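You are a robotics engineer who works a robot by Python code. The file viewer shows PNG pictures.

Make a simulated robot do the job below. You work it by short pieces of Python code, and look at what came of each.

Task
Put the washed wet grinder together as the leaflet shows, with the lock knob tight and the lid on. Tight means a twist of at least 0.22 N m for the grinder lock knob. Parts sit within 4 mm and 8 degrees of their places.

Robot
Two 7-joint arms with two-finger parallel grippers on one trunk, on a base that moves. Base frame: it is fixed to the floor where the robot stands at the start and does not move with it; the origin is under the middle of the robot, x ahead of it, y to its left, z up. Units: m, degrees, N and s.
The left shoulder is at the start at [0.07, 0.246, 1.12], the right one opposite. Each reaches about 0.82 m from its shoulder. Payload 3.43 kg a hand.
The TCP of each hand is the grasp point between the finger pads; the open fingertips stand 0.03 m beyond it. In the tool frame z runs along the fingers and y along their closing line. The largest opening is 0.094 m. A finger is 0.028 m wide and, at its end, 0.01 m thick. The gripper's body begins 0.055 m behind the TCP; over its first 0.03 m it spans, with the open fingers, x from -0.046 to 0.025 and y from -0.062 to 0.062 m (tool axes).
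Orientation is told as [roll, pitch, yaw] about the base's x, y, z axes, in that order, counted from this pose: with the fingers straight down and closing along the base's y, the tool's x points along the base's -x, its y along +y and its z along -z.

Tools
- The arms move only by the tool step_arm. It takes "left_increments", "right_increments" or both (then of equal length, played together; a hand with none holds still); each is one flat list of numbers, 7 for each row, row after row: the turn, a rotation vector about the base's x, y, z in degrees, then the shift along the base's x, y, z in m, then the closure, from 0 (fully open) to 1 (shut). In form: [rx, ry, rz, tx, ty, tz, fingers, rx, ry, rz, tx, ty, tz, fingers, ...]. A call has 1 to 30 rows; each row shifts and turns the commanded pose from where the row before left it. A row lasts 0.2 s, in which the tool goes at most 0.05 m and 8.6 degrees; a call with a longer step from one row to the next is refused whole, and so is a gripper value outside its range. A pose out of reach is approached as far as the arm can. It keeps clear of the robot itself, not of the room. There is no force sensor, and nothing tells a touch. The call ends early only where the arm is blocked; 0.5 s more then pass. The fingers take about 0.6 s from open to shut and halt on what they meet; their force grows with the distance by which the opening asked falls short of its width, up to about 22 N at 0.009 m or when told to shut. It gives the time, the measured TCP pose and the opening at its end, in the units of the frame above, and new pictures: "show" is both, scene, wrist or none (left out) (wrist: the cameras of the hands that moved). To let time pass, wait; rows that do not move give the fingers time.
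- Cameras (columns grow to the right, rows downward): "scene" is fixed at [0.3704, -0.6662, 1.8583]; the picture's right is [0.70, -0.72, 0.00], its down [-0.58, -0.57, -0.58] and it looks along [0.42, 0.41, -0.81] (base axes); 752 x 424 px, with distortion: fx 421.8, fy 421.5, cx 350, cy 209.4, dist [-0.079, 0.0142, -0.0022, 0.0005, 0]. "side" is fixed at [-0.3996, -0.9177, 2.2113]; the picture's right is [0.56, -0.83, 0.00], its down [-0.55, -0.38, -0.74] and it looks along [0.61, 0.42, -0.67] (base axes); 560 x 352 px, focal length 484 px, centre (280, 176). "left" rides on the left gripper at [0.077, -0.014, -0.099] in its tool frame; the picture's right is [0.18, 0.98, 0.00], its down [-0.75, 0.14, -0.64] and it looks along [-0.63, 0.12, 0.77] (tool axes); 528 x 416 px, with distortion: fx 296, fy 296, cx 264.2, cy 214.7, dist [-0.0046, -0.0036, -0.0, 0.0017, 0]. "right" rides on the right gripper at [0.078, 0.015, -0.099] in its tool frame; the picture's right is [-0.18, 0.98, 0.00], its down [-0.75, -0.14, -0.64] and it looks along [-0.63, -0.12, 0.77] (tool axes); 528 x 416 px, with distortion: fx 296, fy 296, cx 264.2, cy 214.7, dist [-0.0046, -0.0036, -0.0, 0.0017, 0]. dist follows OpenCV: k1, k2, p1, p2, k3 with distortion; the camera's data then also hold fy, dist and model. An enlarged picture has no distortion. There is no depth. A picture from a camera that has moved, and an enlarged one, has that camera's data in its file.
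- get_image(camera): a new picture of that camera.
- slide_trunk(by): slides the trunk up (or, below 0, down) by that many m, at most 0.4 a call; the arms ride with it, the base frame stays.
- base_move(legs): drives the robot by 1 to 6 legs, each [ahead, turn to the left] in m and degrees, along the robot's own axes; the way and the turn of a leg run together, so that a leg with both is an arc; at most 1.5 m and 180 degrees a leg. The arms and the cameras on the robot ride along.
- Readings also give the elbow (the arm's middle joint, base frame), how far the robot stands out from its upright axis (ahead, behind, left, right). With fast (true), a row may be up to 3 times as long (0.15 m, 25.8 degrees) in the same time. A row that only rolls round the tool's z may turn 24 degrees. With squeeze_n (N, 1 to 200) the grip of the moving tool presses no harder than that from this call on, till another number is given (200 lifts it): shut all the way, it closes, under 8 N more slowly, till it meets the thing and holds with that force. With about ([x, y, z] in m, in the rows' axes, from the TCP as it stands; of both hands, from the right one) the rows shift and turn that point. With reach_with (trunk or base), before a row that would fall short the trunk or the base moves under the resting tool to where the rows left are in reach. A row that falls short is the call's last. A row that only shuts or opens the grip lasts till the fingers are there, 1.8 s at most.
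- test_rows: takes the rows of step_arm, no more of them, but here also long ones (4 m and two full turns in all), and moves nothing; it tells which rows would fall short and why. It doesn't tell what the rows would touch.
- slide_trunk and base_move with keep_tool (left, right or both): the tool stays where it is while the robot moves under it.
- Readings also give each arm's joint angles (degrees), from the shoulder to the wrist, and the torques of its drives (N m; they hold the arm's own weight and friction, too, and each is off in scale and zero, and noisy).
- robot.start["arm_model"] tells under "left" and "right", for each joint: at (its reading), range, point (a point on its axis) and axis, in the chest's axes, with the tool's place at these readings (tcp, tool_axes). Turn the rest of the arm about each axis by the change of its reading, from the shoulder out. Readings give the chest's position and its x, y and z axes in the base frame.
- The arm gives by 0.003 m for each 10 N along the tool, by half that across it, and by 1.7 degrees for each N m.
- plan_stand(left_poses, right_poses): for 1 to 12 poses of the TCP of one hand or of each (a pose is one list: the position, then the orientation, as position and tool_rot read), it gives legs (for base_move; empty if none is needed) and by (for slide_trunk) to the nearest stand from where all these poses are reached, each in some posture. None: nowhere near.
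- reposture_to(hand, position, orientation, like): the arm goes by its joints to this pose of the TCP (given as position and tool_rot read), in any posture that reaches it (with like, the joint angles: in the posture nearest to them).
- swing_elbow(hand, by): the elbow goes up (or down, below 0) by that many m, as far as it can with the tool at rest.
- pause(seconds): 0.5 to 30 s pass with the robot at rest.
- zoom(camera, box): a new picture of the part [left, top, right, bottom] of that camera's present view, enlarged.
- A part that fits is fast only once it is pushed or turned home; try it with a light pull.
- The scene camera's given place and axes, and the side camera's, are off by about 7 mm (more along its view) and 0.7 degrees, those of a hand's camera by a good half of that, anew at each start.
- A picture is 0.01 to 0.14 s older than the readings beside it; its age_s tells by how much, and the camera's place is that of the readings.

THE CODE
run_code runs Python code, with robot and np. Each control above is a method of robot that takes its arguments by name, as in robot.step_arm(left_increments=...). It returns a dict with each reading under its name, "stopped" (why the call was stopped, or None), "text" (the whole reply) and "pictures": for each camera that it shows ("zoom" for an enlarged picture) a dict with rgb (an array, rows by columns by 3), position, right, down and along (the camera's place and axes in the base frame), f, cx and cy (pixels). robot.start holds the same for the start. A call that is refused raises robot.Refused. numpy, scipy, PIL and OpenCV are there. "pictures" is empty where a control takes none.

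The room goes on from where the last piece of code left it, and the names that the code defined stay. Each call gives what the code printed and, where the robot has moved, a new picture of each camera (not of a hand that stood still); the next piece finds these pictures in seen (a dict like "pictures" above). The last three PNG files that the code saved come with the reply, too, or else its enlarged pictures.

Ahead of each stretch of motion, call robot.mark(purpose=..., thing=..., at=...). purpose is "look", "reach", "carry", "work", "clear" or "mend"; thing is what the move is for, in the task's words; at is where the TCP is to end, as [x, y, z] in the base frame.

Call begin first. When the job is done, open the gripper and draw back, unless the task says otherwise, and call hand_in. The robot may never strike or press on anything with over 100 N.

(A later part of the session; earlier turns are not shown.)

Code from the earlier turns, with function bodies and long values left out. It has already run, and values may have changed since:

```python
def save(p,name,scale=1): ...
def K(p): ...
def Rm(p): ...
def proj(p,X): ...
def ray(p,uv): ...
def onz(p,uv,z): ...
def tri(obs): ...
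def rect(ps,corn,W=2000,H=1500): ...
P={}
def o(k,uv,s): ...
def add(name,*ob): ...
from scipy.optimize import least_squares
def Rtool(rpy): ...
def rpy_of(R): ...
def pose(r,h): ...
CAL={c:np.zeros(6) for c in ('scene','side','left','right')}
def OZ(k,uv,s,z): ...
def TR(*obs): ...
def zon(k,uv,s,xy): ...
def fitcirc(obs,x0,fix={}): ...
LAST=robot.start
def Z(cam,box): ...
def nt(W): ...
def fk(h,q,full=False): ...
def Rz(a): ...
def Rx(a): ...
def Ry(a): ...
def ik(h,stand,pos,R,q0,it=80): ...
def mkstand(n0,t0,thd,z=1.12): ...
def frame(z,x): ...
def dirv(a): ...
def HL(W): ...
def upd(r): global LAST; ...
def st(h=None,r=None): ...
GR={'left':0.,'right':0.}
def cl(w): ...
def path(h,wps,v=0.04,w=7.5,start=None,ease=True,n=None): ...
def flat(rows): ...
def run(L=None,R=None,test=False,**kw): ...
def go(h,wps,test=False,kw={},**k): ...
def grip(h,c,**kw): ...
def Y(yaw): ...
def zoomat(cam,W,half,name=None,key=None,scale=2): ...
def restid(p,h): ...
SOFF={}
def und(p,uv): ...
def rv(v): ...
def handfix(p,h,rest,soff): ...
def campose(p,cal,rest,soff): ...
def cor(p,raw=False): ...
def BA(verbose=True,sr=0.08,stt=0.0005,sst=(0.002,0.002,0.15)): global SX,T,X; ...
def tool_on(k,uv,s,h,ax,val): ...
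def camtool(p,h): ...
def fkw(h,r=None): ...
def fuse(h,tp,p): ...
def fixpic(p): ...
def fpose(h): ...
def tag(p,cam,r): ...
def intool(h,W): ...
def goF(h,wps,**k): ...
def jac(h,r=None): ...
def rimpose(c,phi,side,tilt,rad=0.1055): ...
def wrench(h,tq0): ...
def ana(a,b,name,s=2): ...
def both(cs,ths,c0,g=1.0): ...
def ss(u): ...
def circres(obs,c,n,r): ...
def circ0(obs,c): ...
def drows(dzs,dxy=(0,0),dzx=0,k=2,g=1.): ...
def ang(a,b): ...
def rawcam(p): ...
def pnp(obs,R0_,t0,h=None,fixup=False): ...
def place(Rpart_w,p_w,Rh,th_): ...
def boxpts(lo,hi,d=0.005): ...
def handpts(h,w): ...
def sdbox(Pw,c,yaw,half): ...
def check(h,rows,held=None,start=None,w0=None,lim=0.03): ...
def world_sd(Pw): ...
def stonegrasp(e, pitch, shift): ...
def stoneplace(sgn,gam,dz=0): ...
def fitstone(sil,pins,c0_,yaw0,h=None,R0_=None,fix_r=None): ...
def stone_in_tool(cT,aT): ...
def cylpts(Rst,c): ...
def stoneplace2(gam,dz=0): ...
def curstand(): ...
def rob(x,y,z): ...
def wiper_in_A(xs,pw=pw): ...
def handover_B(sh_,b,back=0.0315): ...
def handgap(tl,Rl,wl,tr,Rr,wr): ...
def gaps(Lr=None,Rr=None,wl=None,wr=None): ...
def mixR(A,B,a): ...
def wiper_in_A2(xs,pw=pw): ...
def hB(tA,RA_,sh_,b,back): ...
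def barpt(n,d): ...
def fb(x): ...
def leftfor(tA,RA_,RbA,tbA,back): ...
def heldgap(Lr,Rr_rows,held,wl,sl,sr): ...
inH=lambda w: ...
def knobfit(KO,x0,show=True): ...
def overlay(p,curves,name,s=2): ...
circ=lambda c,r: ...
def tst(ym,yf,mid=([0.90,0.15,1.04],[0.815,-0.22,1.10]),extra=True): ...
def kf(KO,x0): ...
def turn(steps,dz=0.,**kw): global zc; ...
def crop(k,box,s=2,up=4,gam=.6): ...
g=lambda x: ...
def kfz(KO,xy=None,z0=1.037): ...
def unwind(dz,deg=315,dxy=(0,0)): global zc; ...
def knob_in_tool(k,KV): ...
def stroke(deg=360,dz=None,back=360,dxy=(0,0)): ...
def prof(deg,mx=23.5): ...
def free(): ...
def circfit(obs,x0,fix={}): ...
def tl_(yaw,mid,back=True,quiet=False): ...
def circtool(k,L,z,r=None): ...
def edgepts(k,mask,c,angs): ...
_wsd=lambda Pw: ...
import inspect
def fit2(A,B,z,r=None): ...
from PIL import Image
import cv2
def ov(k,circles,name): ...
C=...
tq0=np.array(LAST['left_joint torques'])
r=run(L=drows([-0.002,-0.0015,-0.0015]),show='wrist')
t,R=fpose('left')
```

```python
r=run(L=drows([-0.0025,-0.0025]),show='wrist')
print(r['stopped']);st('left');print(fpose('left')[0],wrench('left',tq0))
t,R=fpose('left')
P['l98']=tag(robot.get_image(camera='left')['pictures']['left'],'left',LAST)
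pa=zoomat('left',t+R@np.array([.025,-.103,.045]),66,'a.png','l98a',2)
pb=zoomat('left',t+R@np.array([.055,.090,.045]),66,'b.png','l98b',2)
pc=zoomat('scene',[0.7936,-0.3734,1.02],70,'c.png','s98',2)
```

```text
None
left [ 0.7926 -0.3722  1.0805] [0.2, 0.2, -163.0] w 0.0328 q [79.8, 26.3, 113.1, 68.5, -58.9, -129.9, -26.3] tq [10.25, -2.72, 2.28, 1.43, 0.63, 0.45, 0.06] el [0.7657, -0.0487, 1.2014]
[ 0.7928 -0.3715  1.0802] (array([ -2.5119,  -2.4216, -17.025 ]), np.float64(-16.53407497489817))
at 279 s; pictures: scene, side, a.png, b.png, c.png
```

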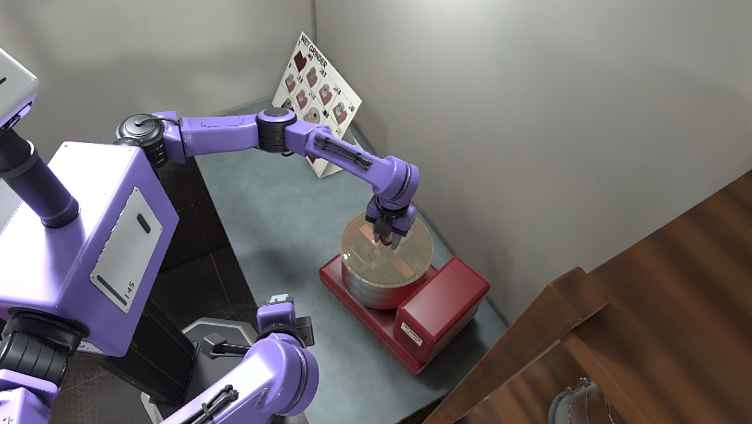

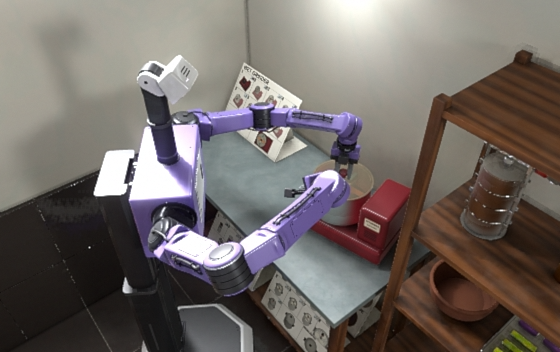

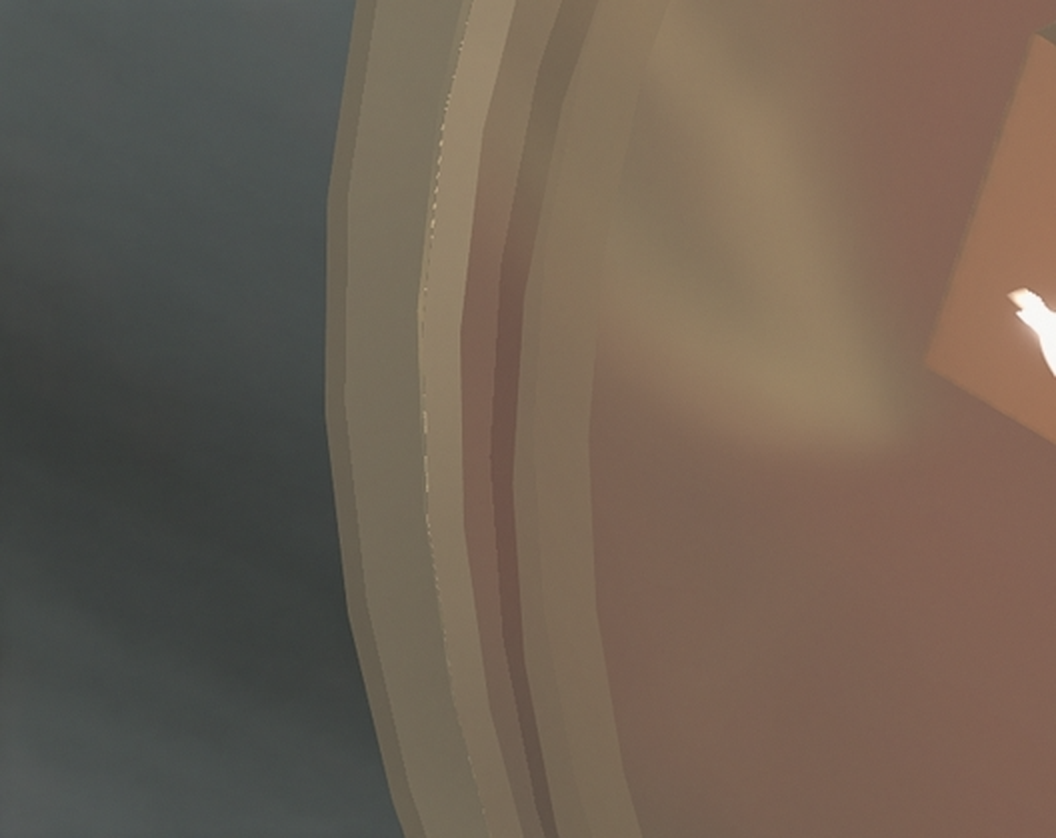

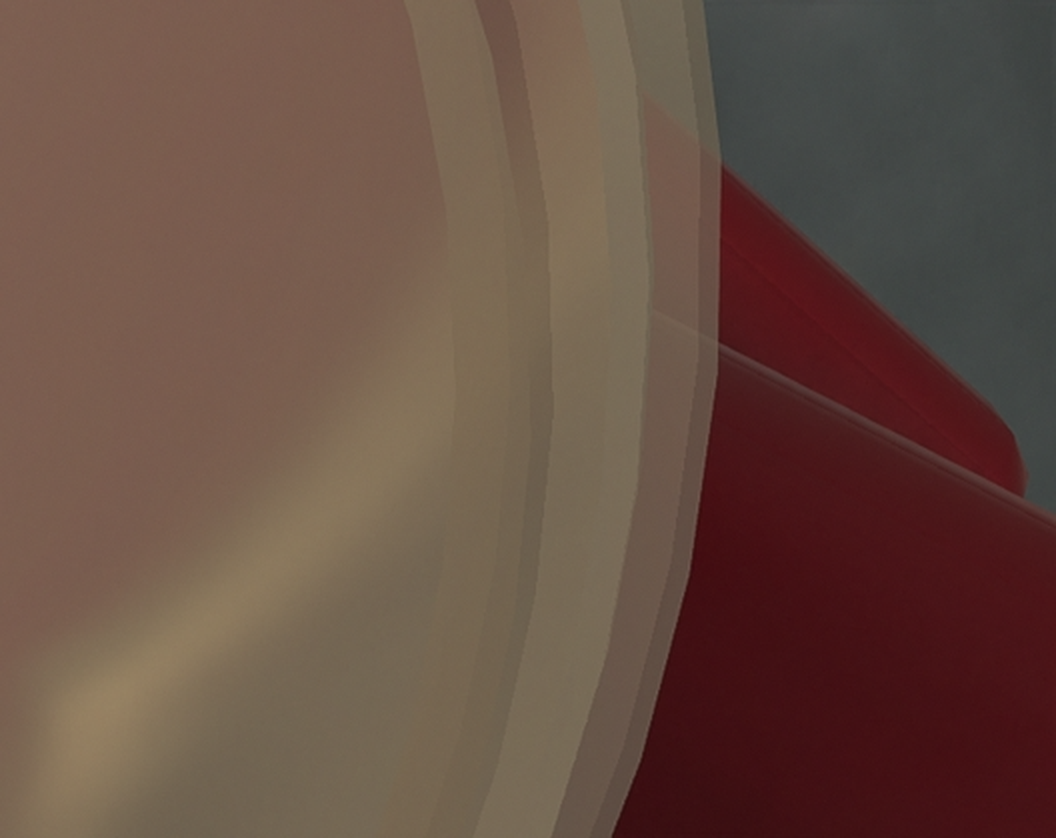

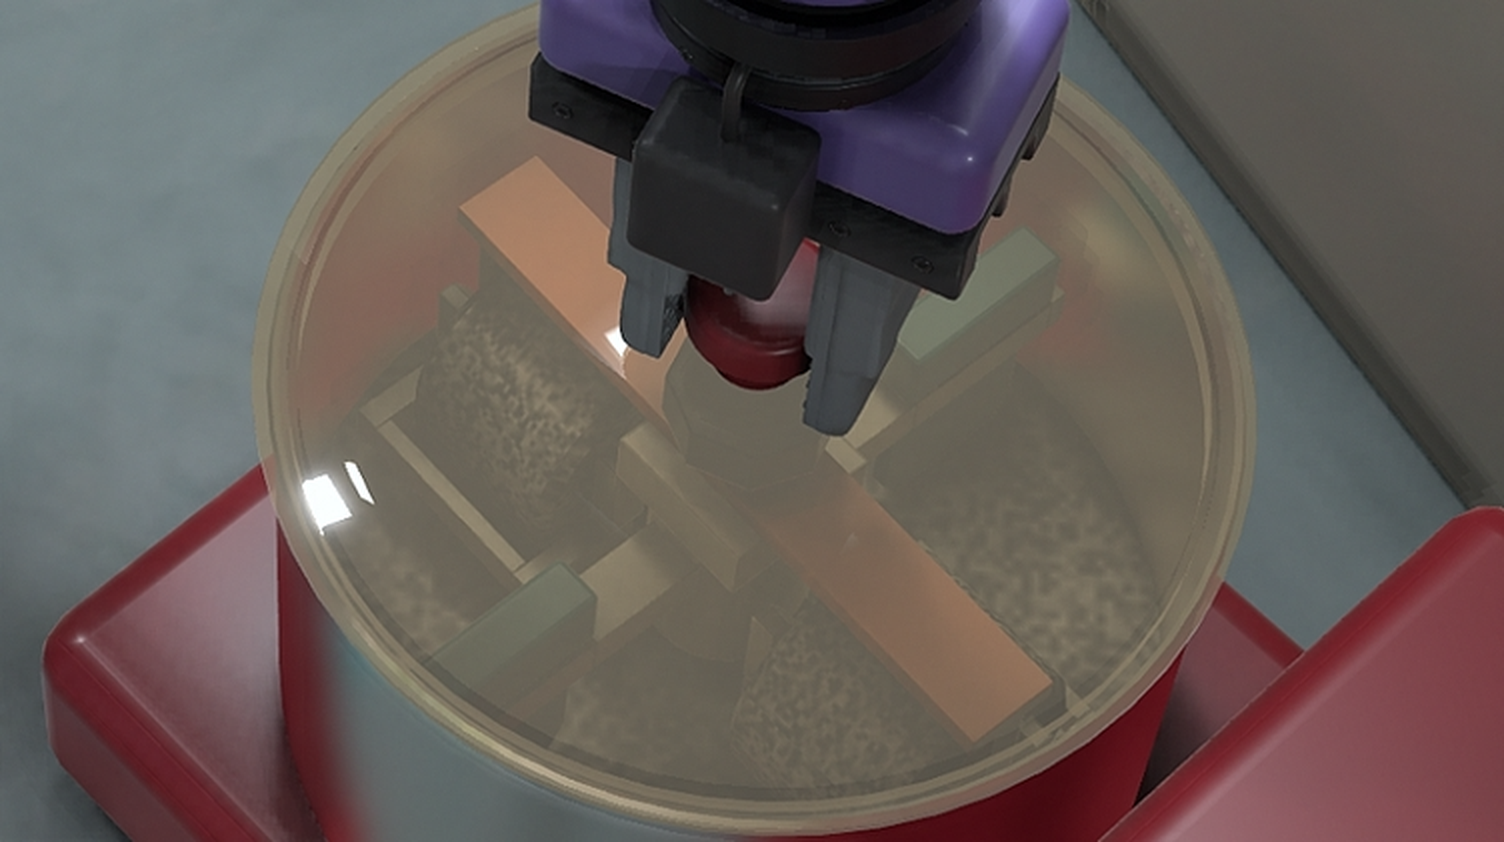

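```python
def fitk(ka,kb,A,B,z,r=None):
    V=np.array([tool_on(ka,uv,2,'left',2,z) for uv in A]+[tool_on(kb,uv,2,'left',2,z) for uv in B])
    s=least_squares(lambda x:np.linalg.norm(V[:,:2]-x[:2],axis=1)-(r or x[2]),[0,0,108]);print(z,r,s.x.round(2),s.fun.round(2))
fitk('l98a','l98b',[(327,200),(326,415),(348,612),(393,798)],[(720,165),(717,380),(689,577),(640,760)],43.5)
fitk('l98a','l98b',[(438,120),(417,315),(422,520),(452,712)],[(637,80),(651,280),(638,485),(603,672)],45.5)
fitk('l98a','l98b',[(438,120),(417,315),(422,520),(452,712)],[(637,80),(651,280),(638,485),(603,672)],45.5,107.9)
t,R=pose(LAST,'left');print(t,GR,cl(0.055),pose(LAST,'right')[0])
print({k:v for k,v in LAST.items() if 'chest' in k or 'base' in k})
wps=[(t+[0,0,0.07],None,cl(0.06)),(t+[-0.03,0.10,0.13],Y(-150),0.0),([0.68,-0.06,1.24],Y(-120),0.0)]
rowsB=path('left',wps,v=0.035,w=6)
run(L=rowsB,test=True)
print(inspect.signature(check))
check('left',rowsB)
```

```text
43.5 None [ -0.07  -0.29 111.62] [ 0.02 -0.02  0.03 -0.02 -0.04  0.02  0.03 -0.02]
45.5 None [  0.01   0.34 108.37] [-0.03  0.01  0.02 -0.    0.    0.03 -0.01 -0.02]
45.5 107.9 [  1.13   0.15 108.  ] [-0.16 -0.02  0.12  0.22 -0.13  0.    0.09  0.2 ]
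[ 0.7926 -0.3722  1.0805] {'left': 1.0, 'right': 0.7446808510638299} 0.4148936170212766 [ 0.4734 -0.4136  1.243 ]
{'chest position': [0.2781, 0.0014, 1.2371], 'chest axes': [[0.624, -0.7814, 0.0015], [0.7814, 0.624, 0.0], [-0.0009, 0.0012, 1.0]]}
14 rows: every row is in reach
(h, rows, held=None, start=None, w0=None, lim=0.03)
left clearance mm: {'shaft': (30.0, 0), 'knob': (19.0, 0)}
at 279 s; pictures: scene, side
```

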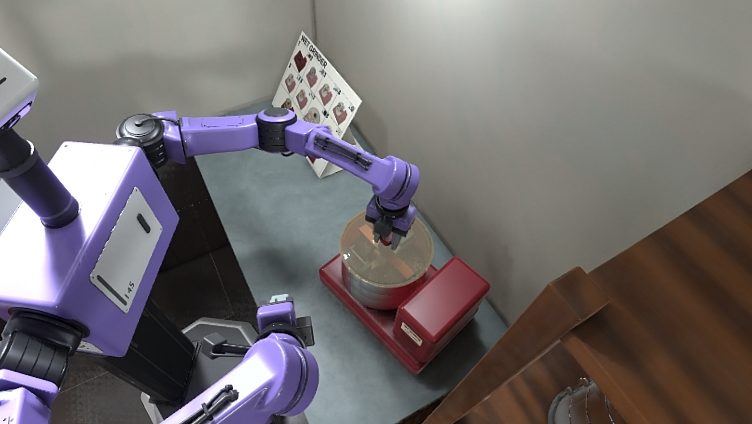

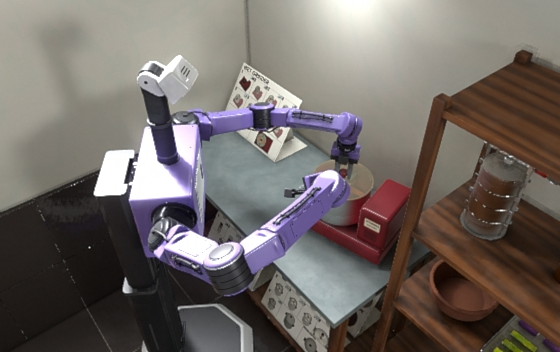

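```python
t,R=pose(LAST,'left')
end=[0.73,-0.25,1.23]
rows=[[0,0,0,0,0,0.004,1.0],[0,0,0,0,0,0.0035,1.0],[0,0,0,0,0,0,cl(0.062)],[0,0,0,0,0,0.001,cl(0.062)]]
GRs=GR['left'];GR['left']=cl(0.062)
rows+=path('left',[(t+[0,0,0.06],None,cl(0.075)),(t+[-0.015,0.03,0.115],None,0.0),(end,Y(-152),0.0)],v=0.035,w=6,start=(t,R))
GR['left']=GRs
rr=[[0]*6+[GR['right']]]*5+[[0]*6+[0.0]]
run(L=rows,R=rr,test=True)
robot.mark(purpose='clear',thing='lid',at=end)
r=run(L=rows,R=rr,show='both');print(r['stopped']);st('left');st('right')
pa=zoomat('scene',[0.7936,-0.3734,1.00],75,'a.png','s99',2)
pb=zoomat('right',[0.72,-0.38,1.02],130,'b.png','r99',2)
pc=zoomat('side',[0.7936,-0.3734,1.00],60,'c.png','d99',2)
```

```text
13 rows: every row is in reach
None
left [ 0.7291 -0.2516  1.2295] [-0.1, -0.2, -151.8] w 0.0937 q [107.0, 47.6, 98.8, 99.7, -20.7, -139.5, 8.8] tq [13.84, -2.03, 8.51, -1.44, 0.1, 0.04, 0.06] el [0.7933, 0.0584, 1.3032]
right [ 0.4751 -0.415   1.2426] [45.0, 0.3, -35.1] w 0.094 q [133.5, 50.0, 59.5, 102.5, 2.0, -82.9, 44.7] tq [13.16, -2.56, 7.74, -3.63, 0.74, 0.46, 0.0] el [0.0687, -0.4603, 1.3694]
at 282 s; pictures: scene, right, left, side, a.png, b.png, c.png
```

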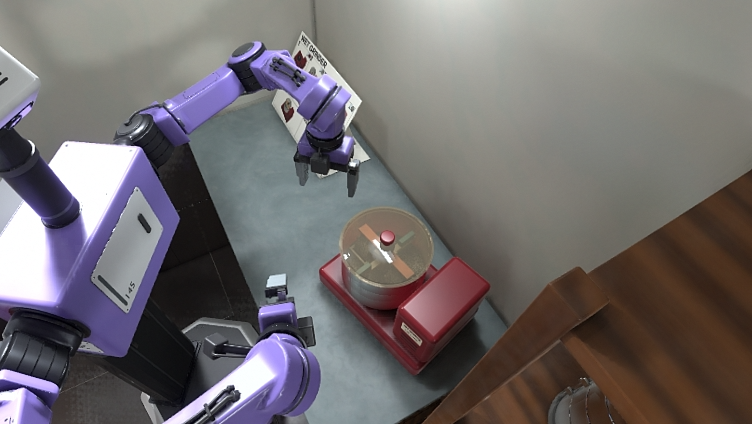

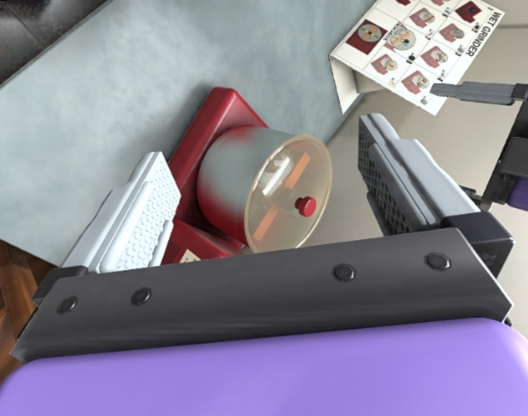

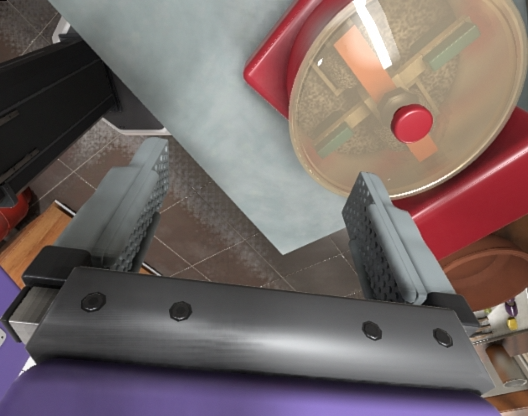

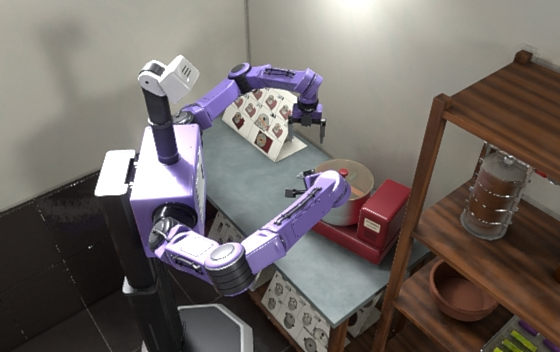

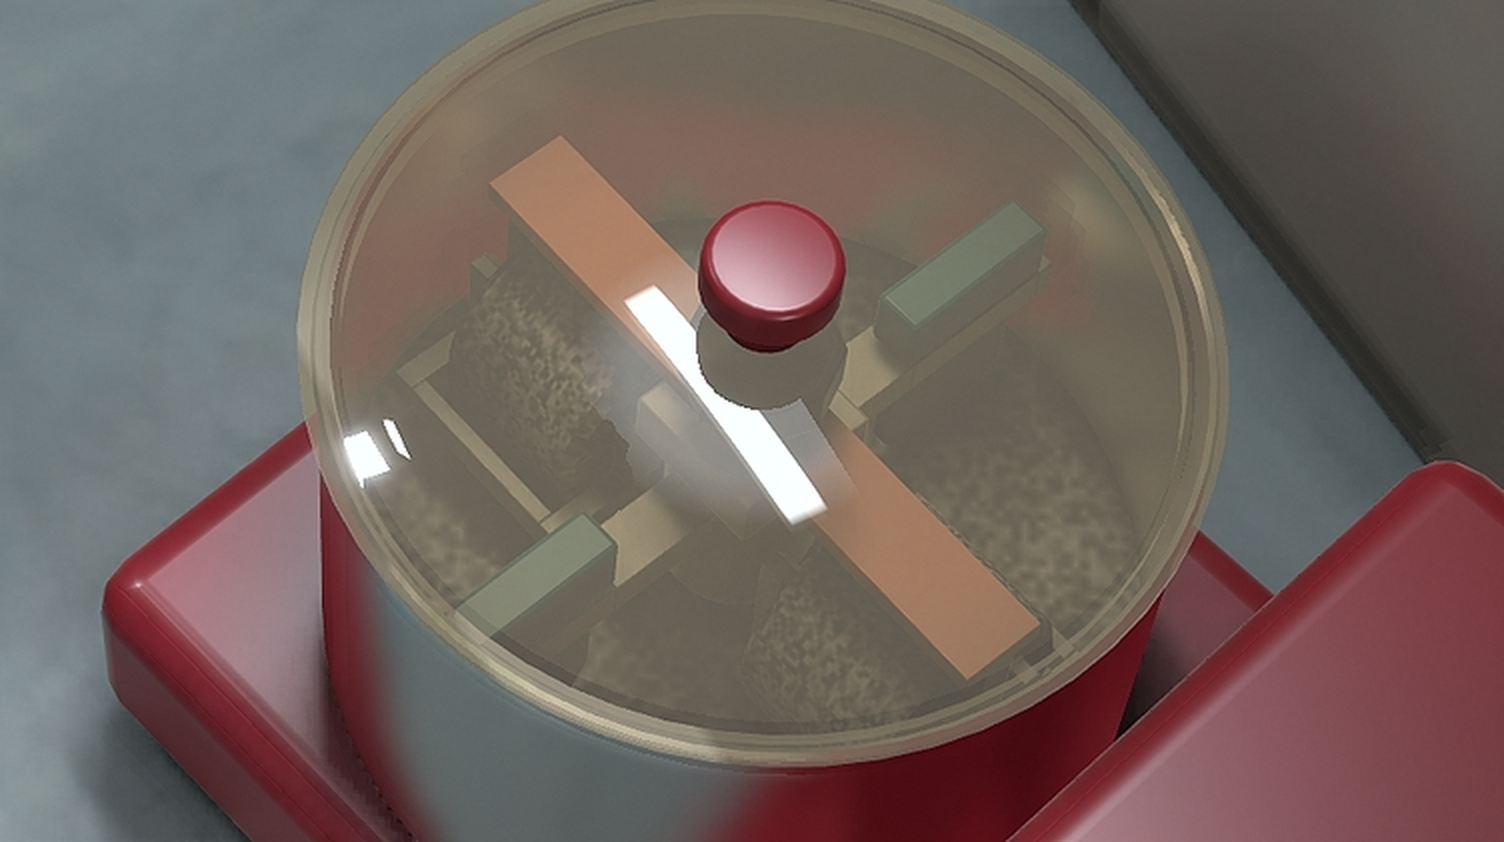

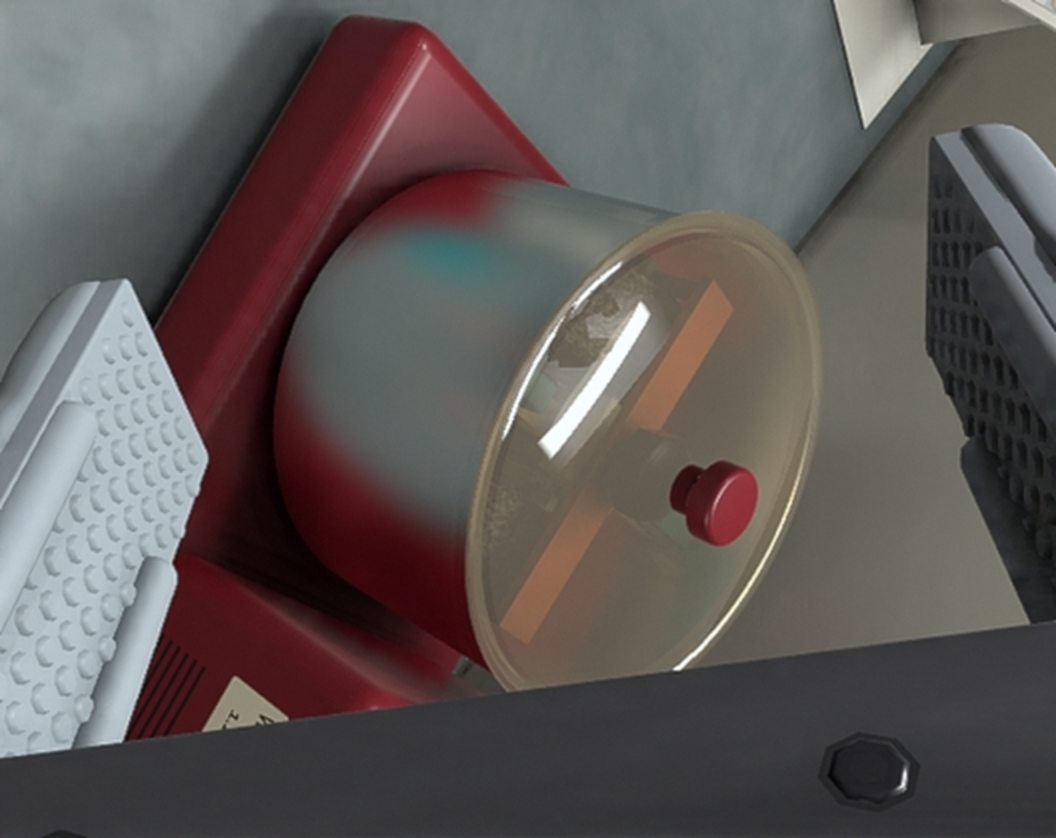

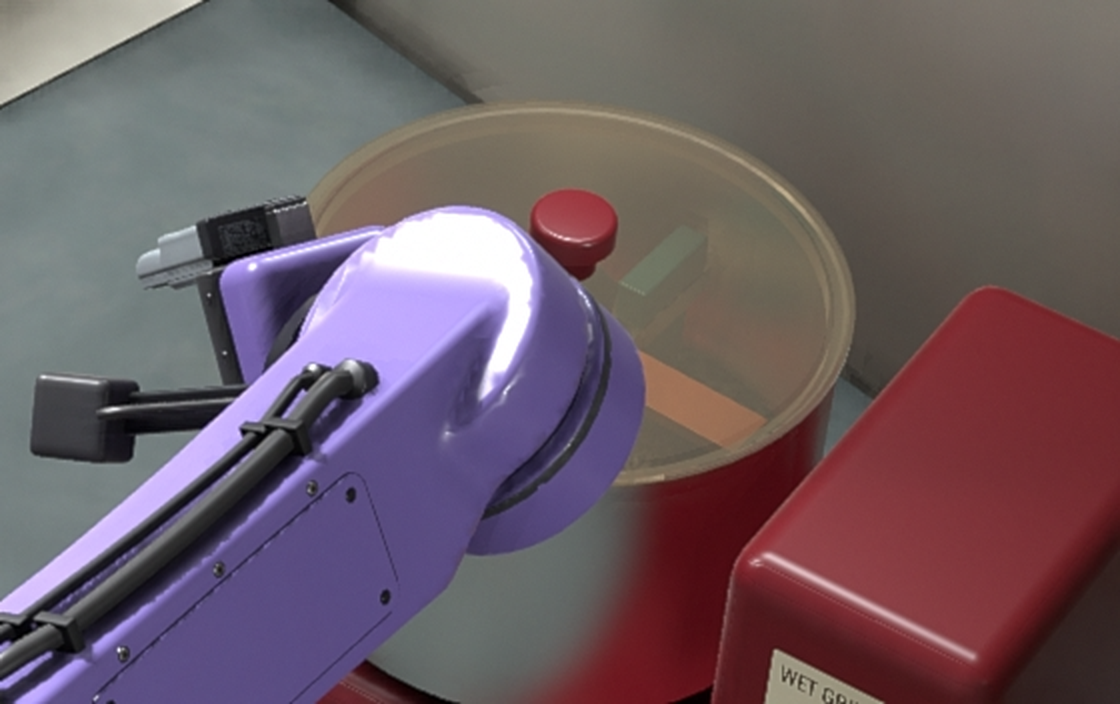

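```python
p=Z('right',[335,0,505,134]);
im=Image.fromarray(p['rgb']).resize((1056,832),Image.LANCZOS).rotate(125,expand=True,resample=Image.BICUBIC);im.save('a.png')
p=Z('right',[345,10,425,73]);
im=Image.fromarray(p['rgb']).resize((1056,832),Image.LANCZOS).rotate(125,expand=True,resample=Image.BICUBIC);im.save('b.png')
p=Z('left',[275,0,528,200]);save(p,'c.png',2)
```

```text
at 282 s; pictures: a.png, b.png, c.png
```

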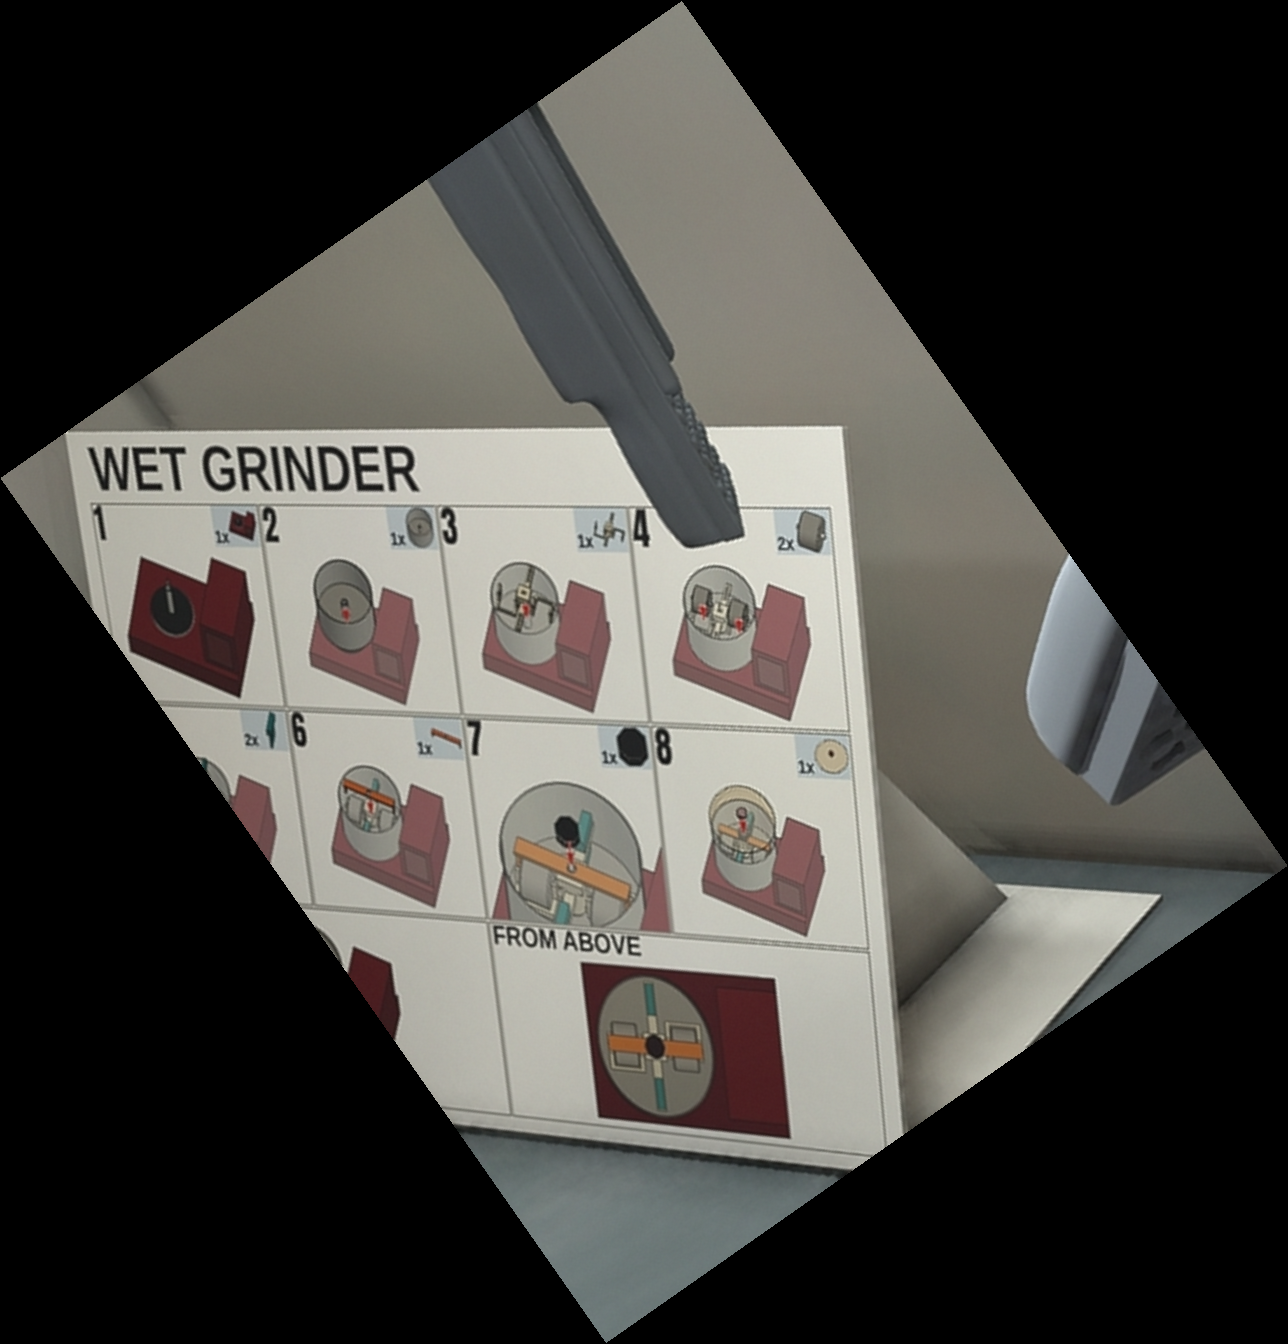

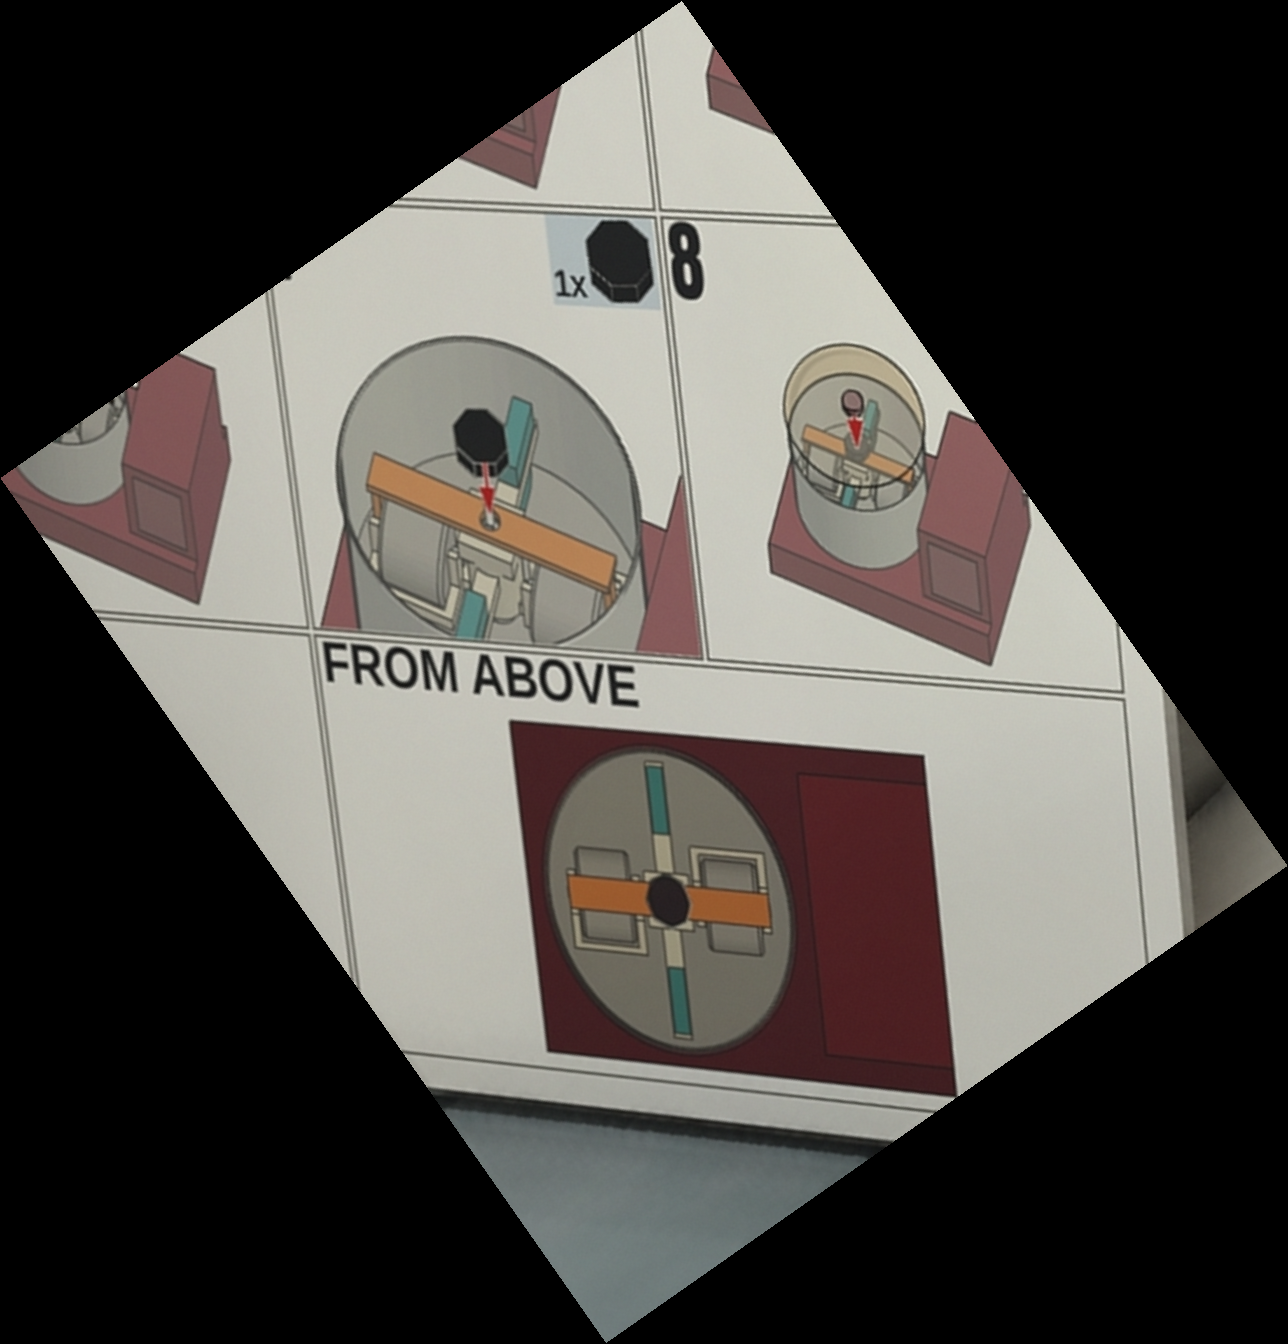

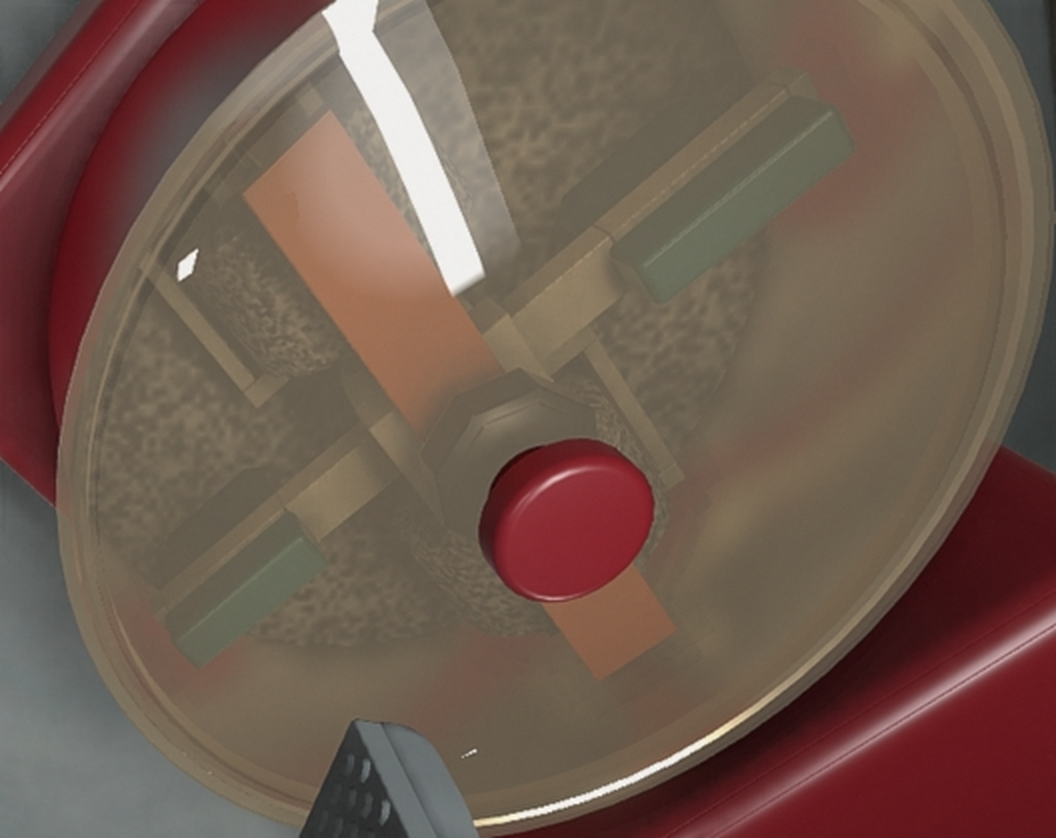

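Request:
hand_in()

```text
Handed in.
```

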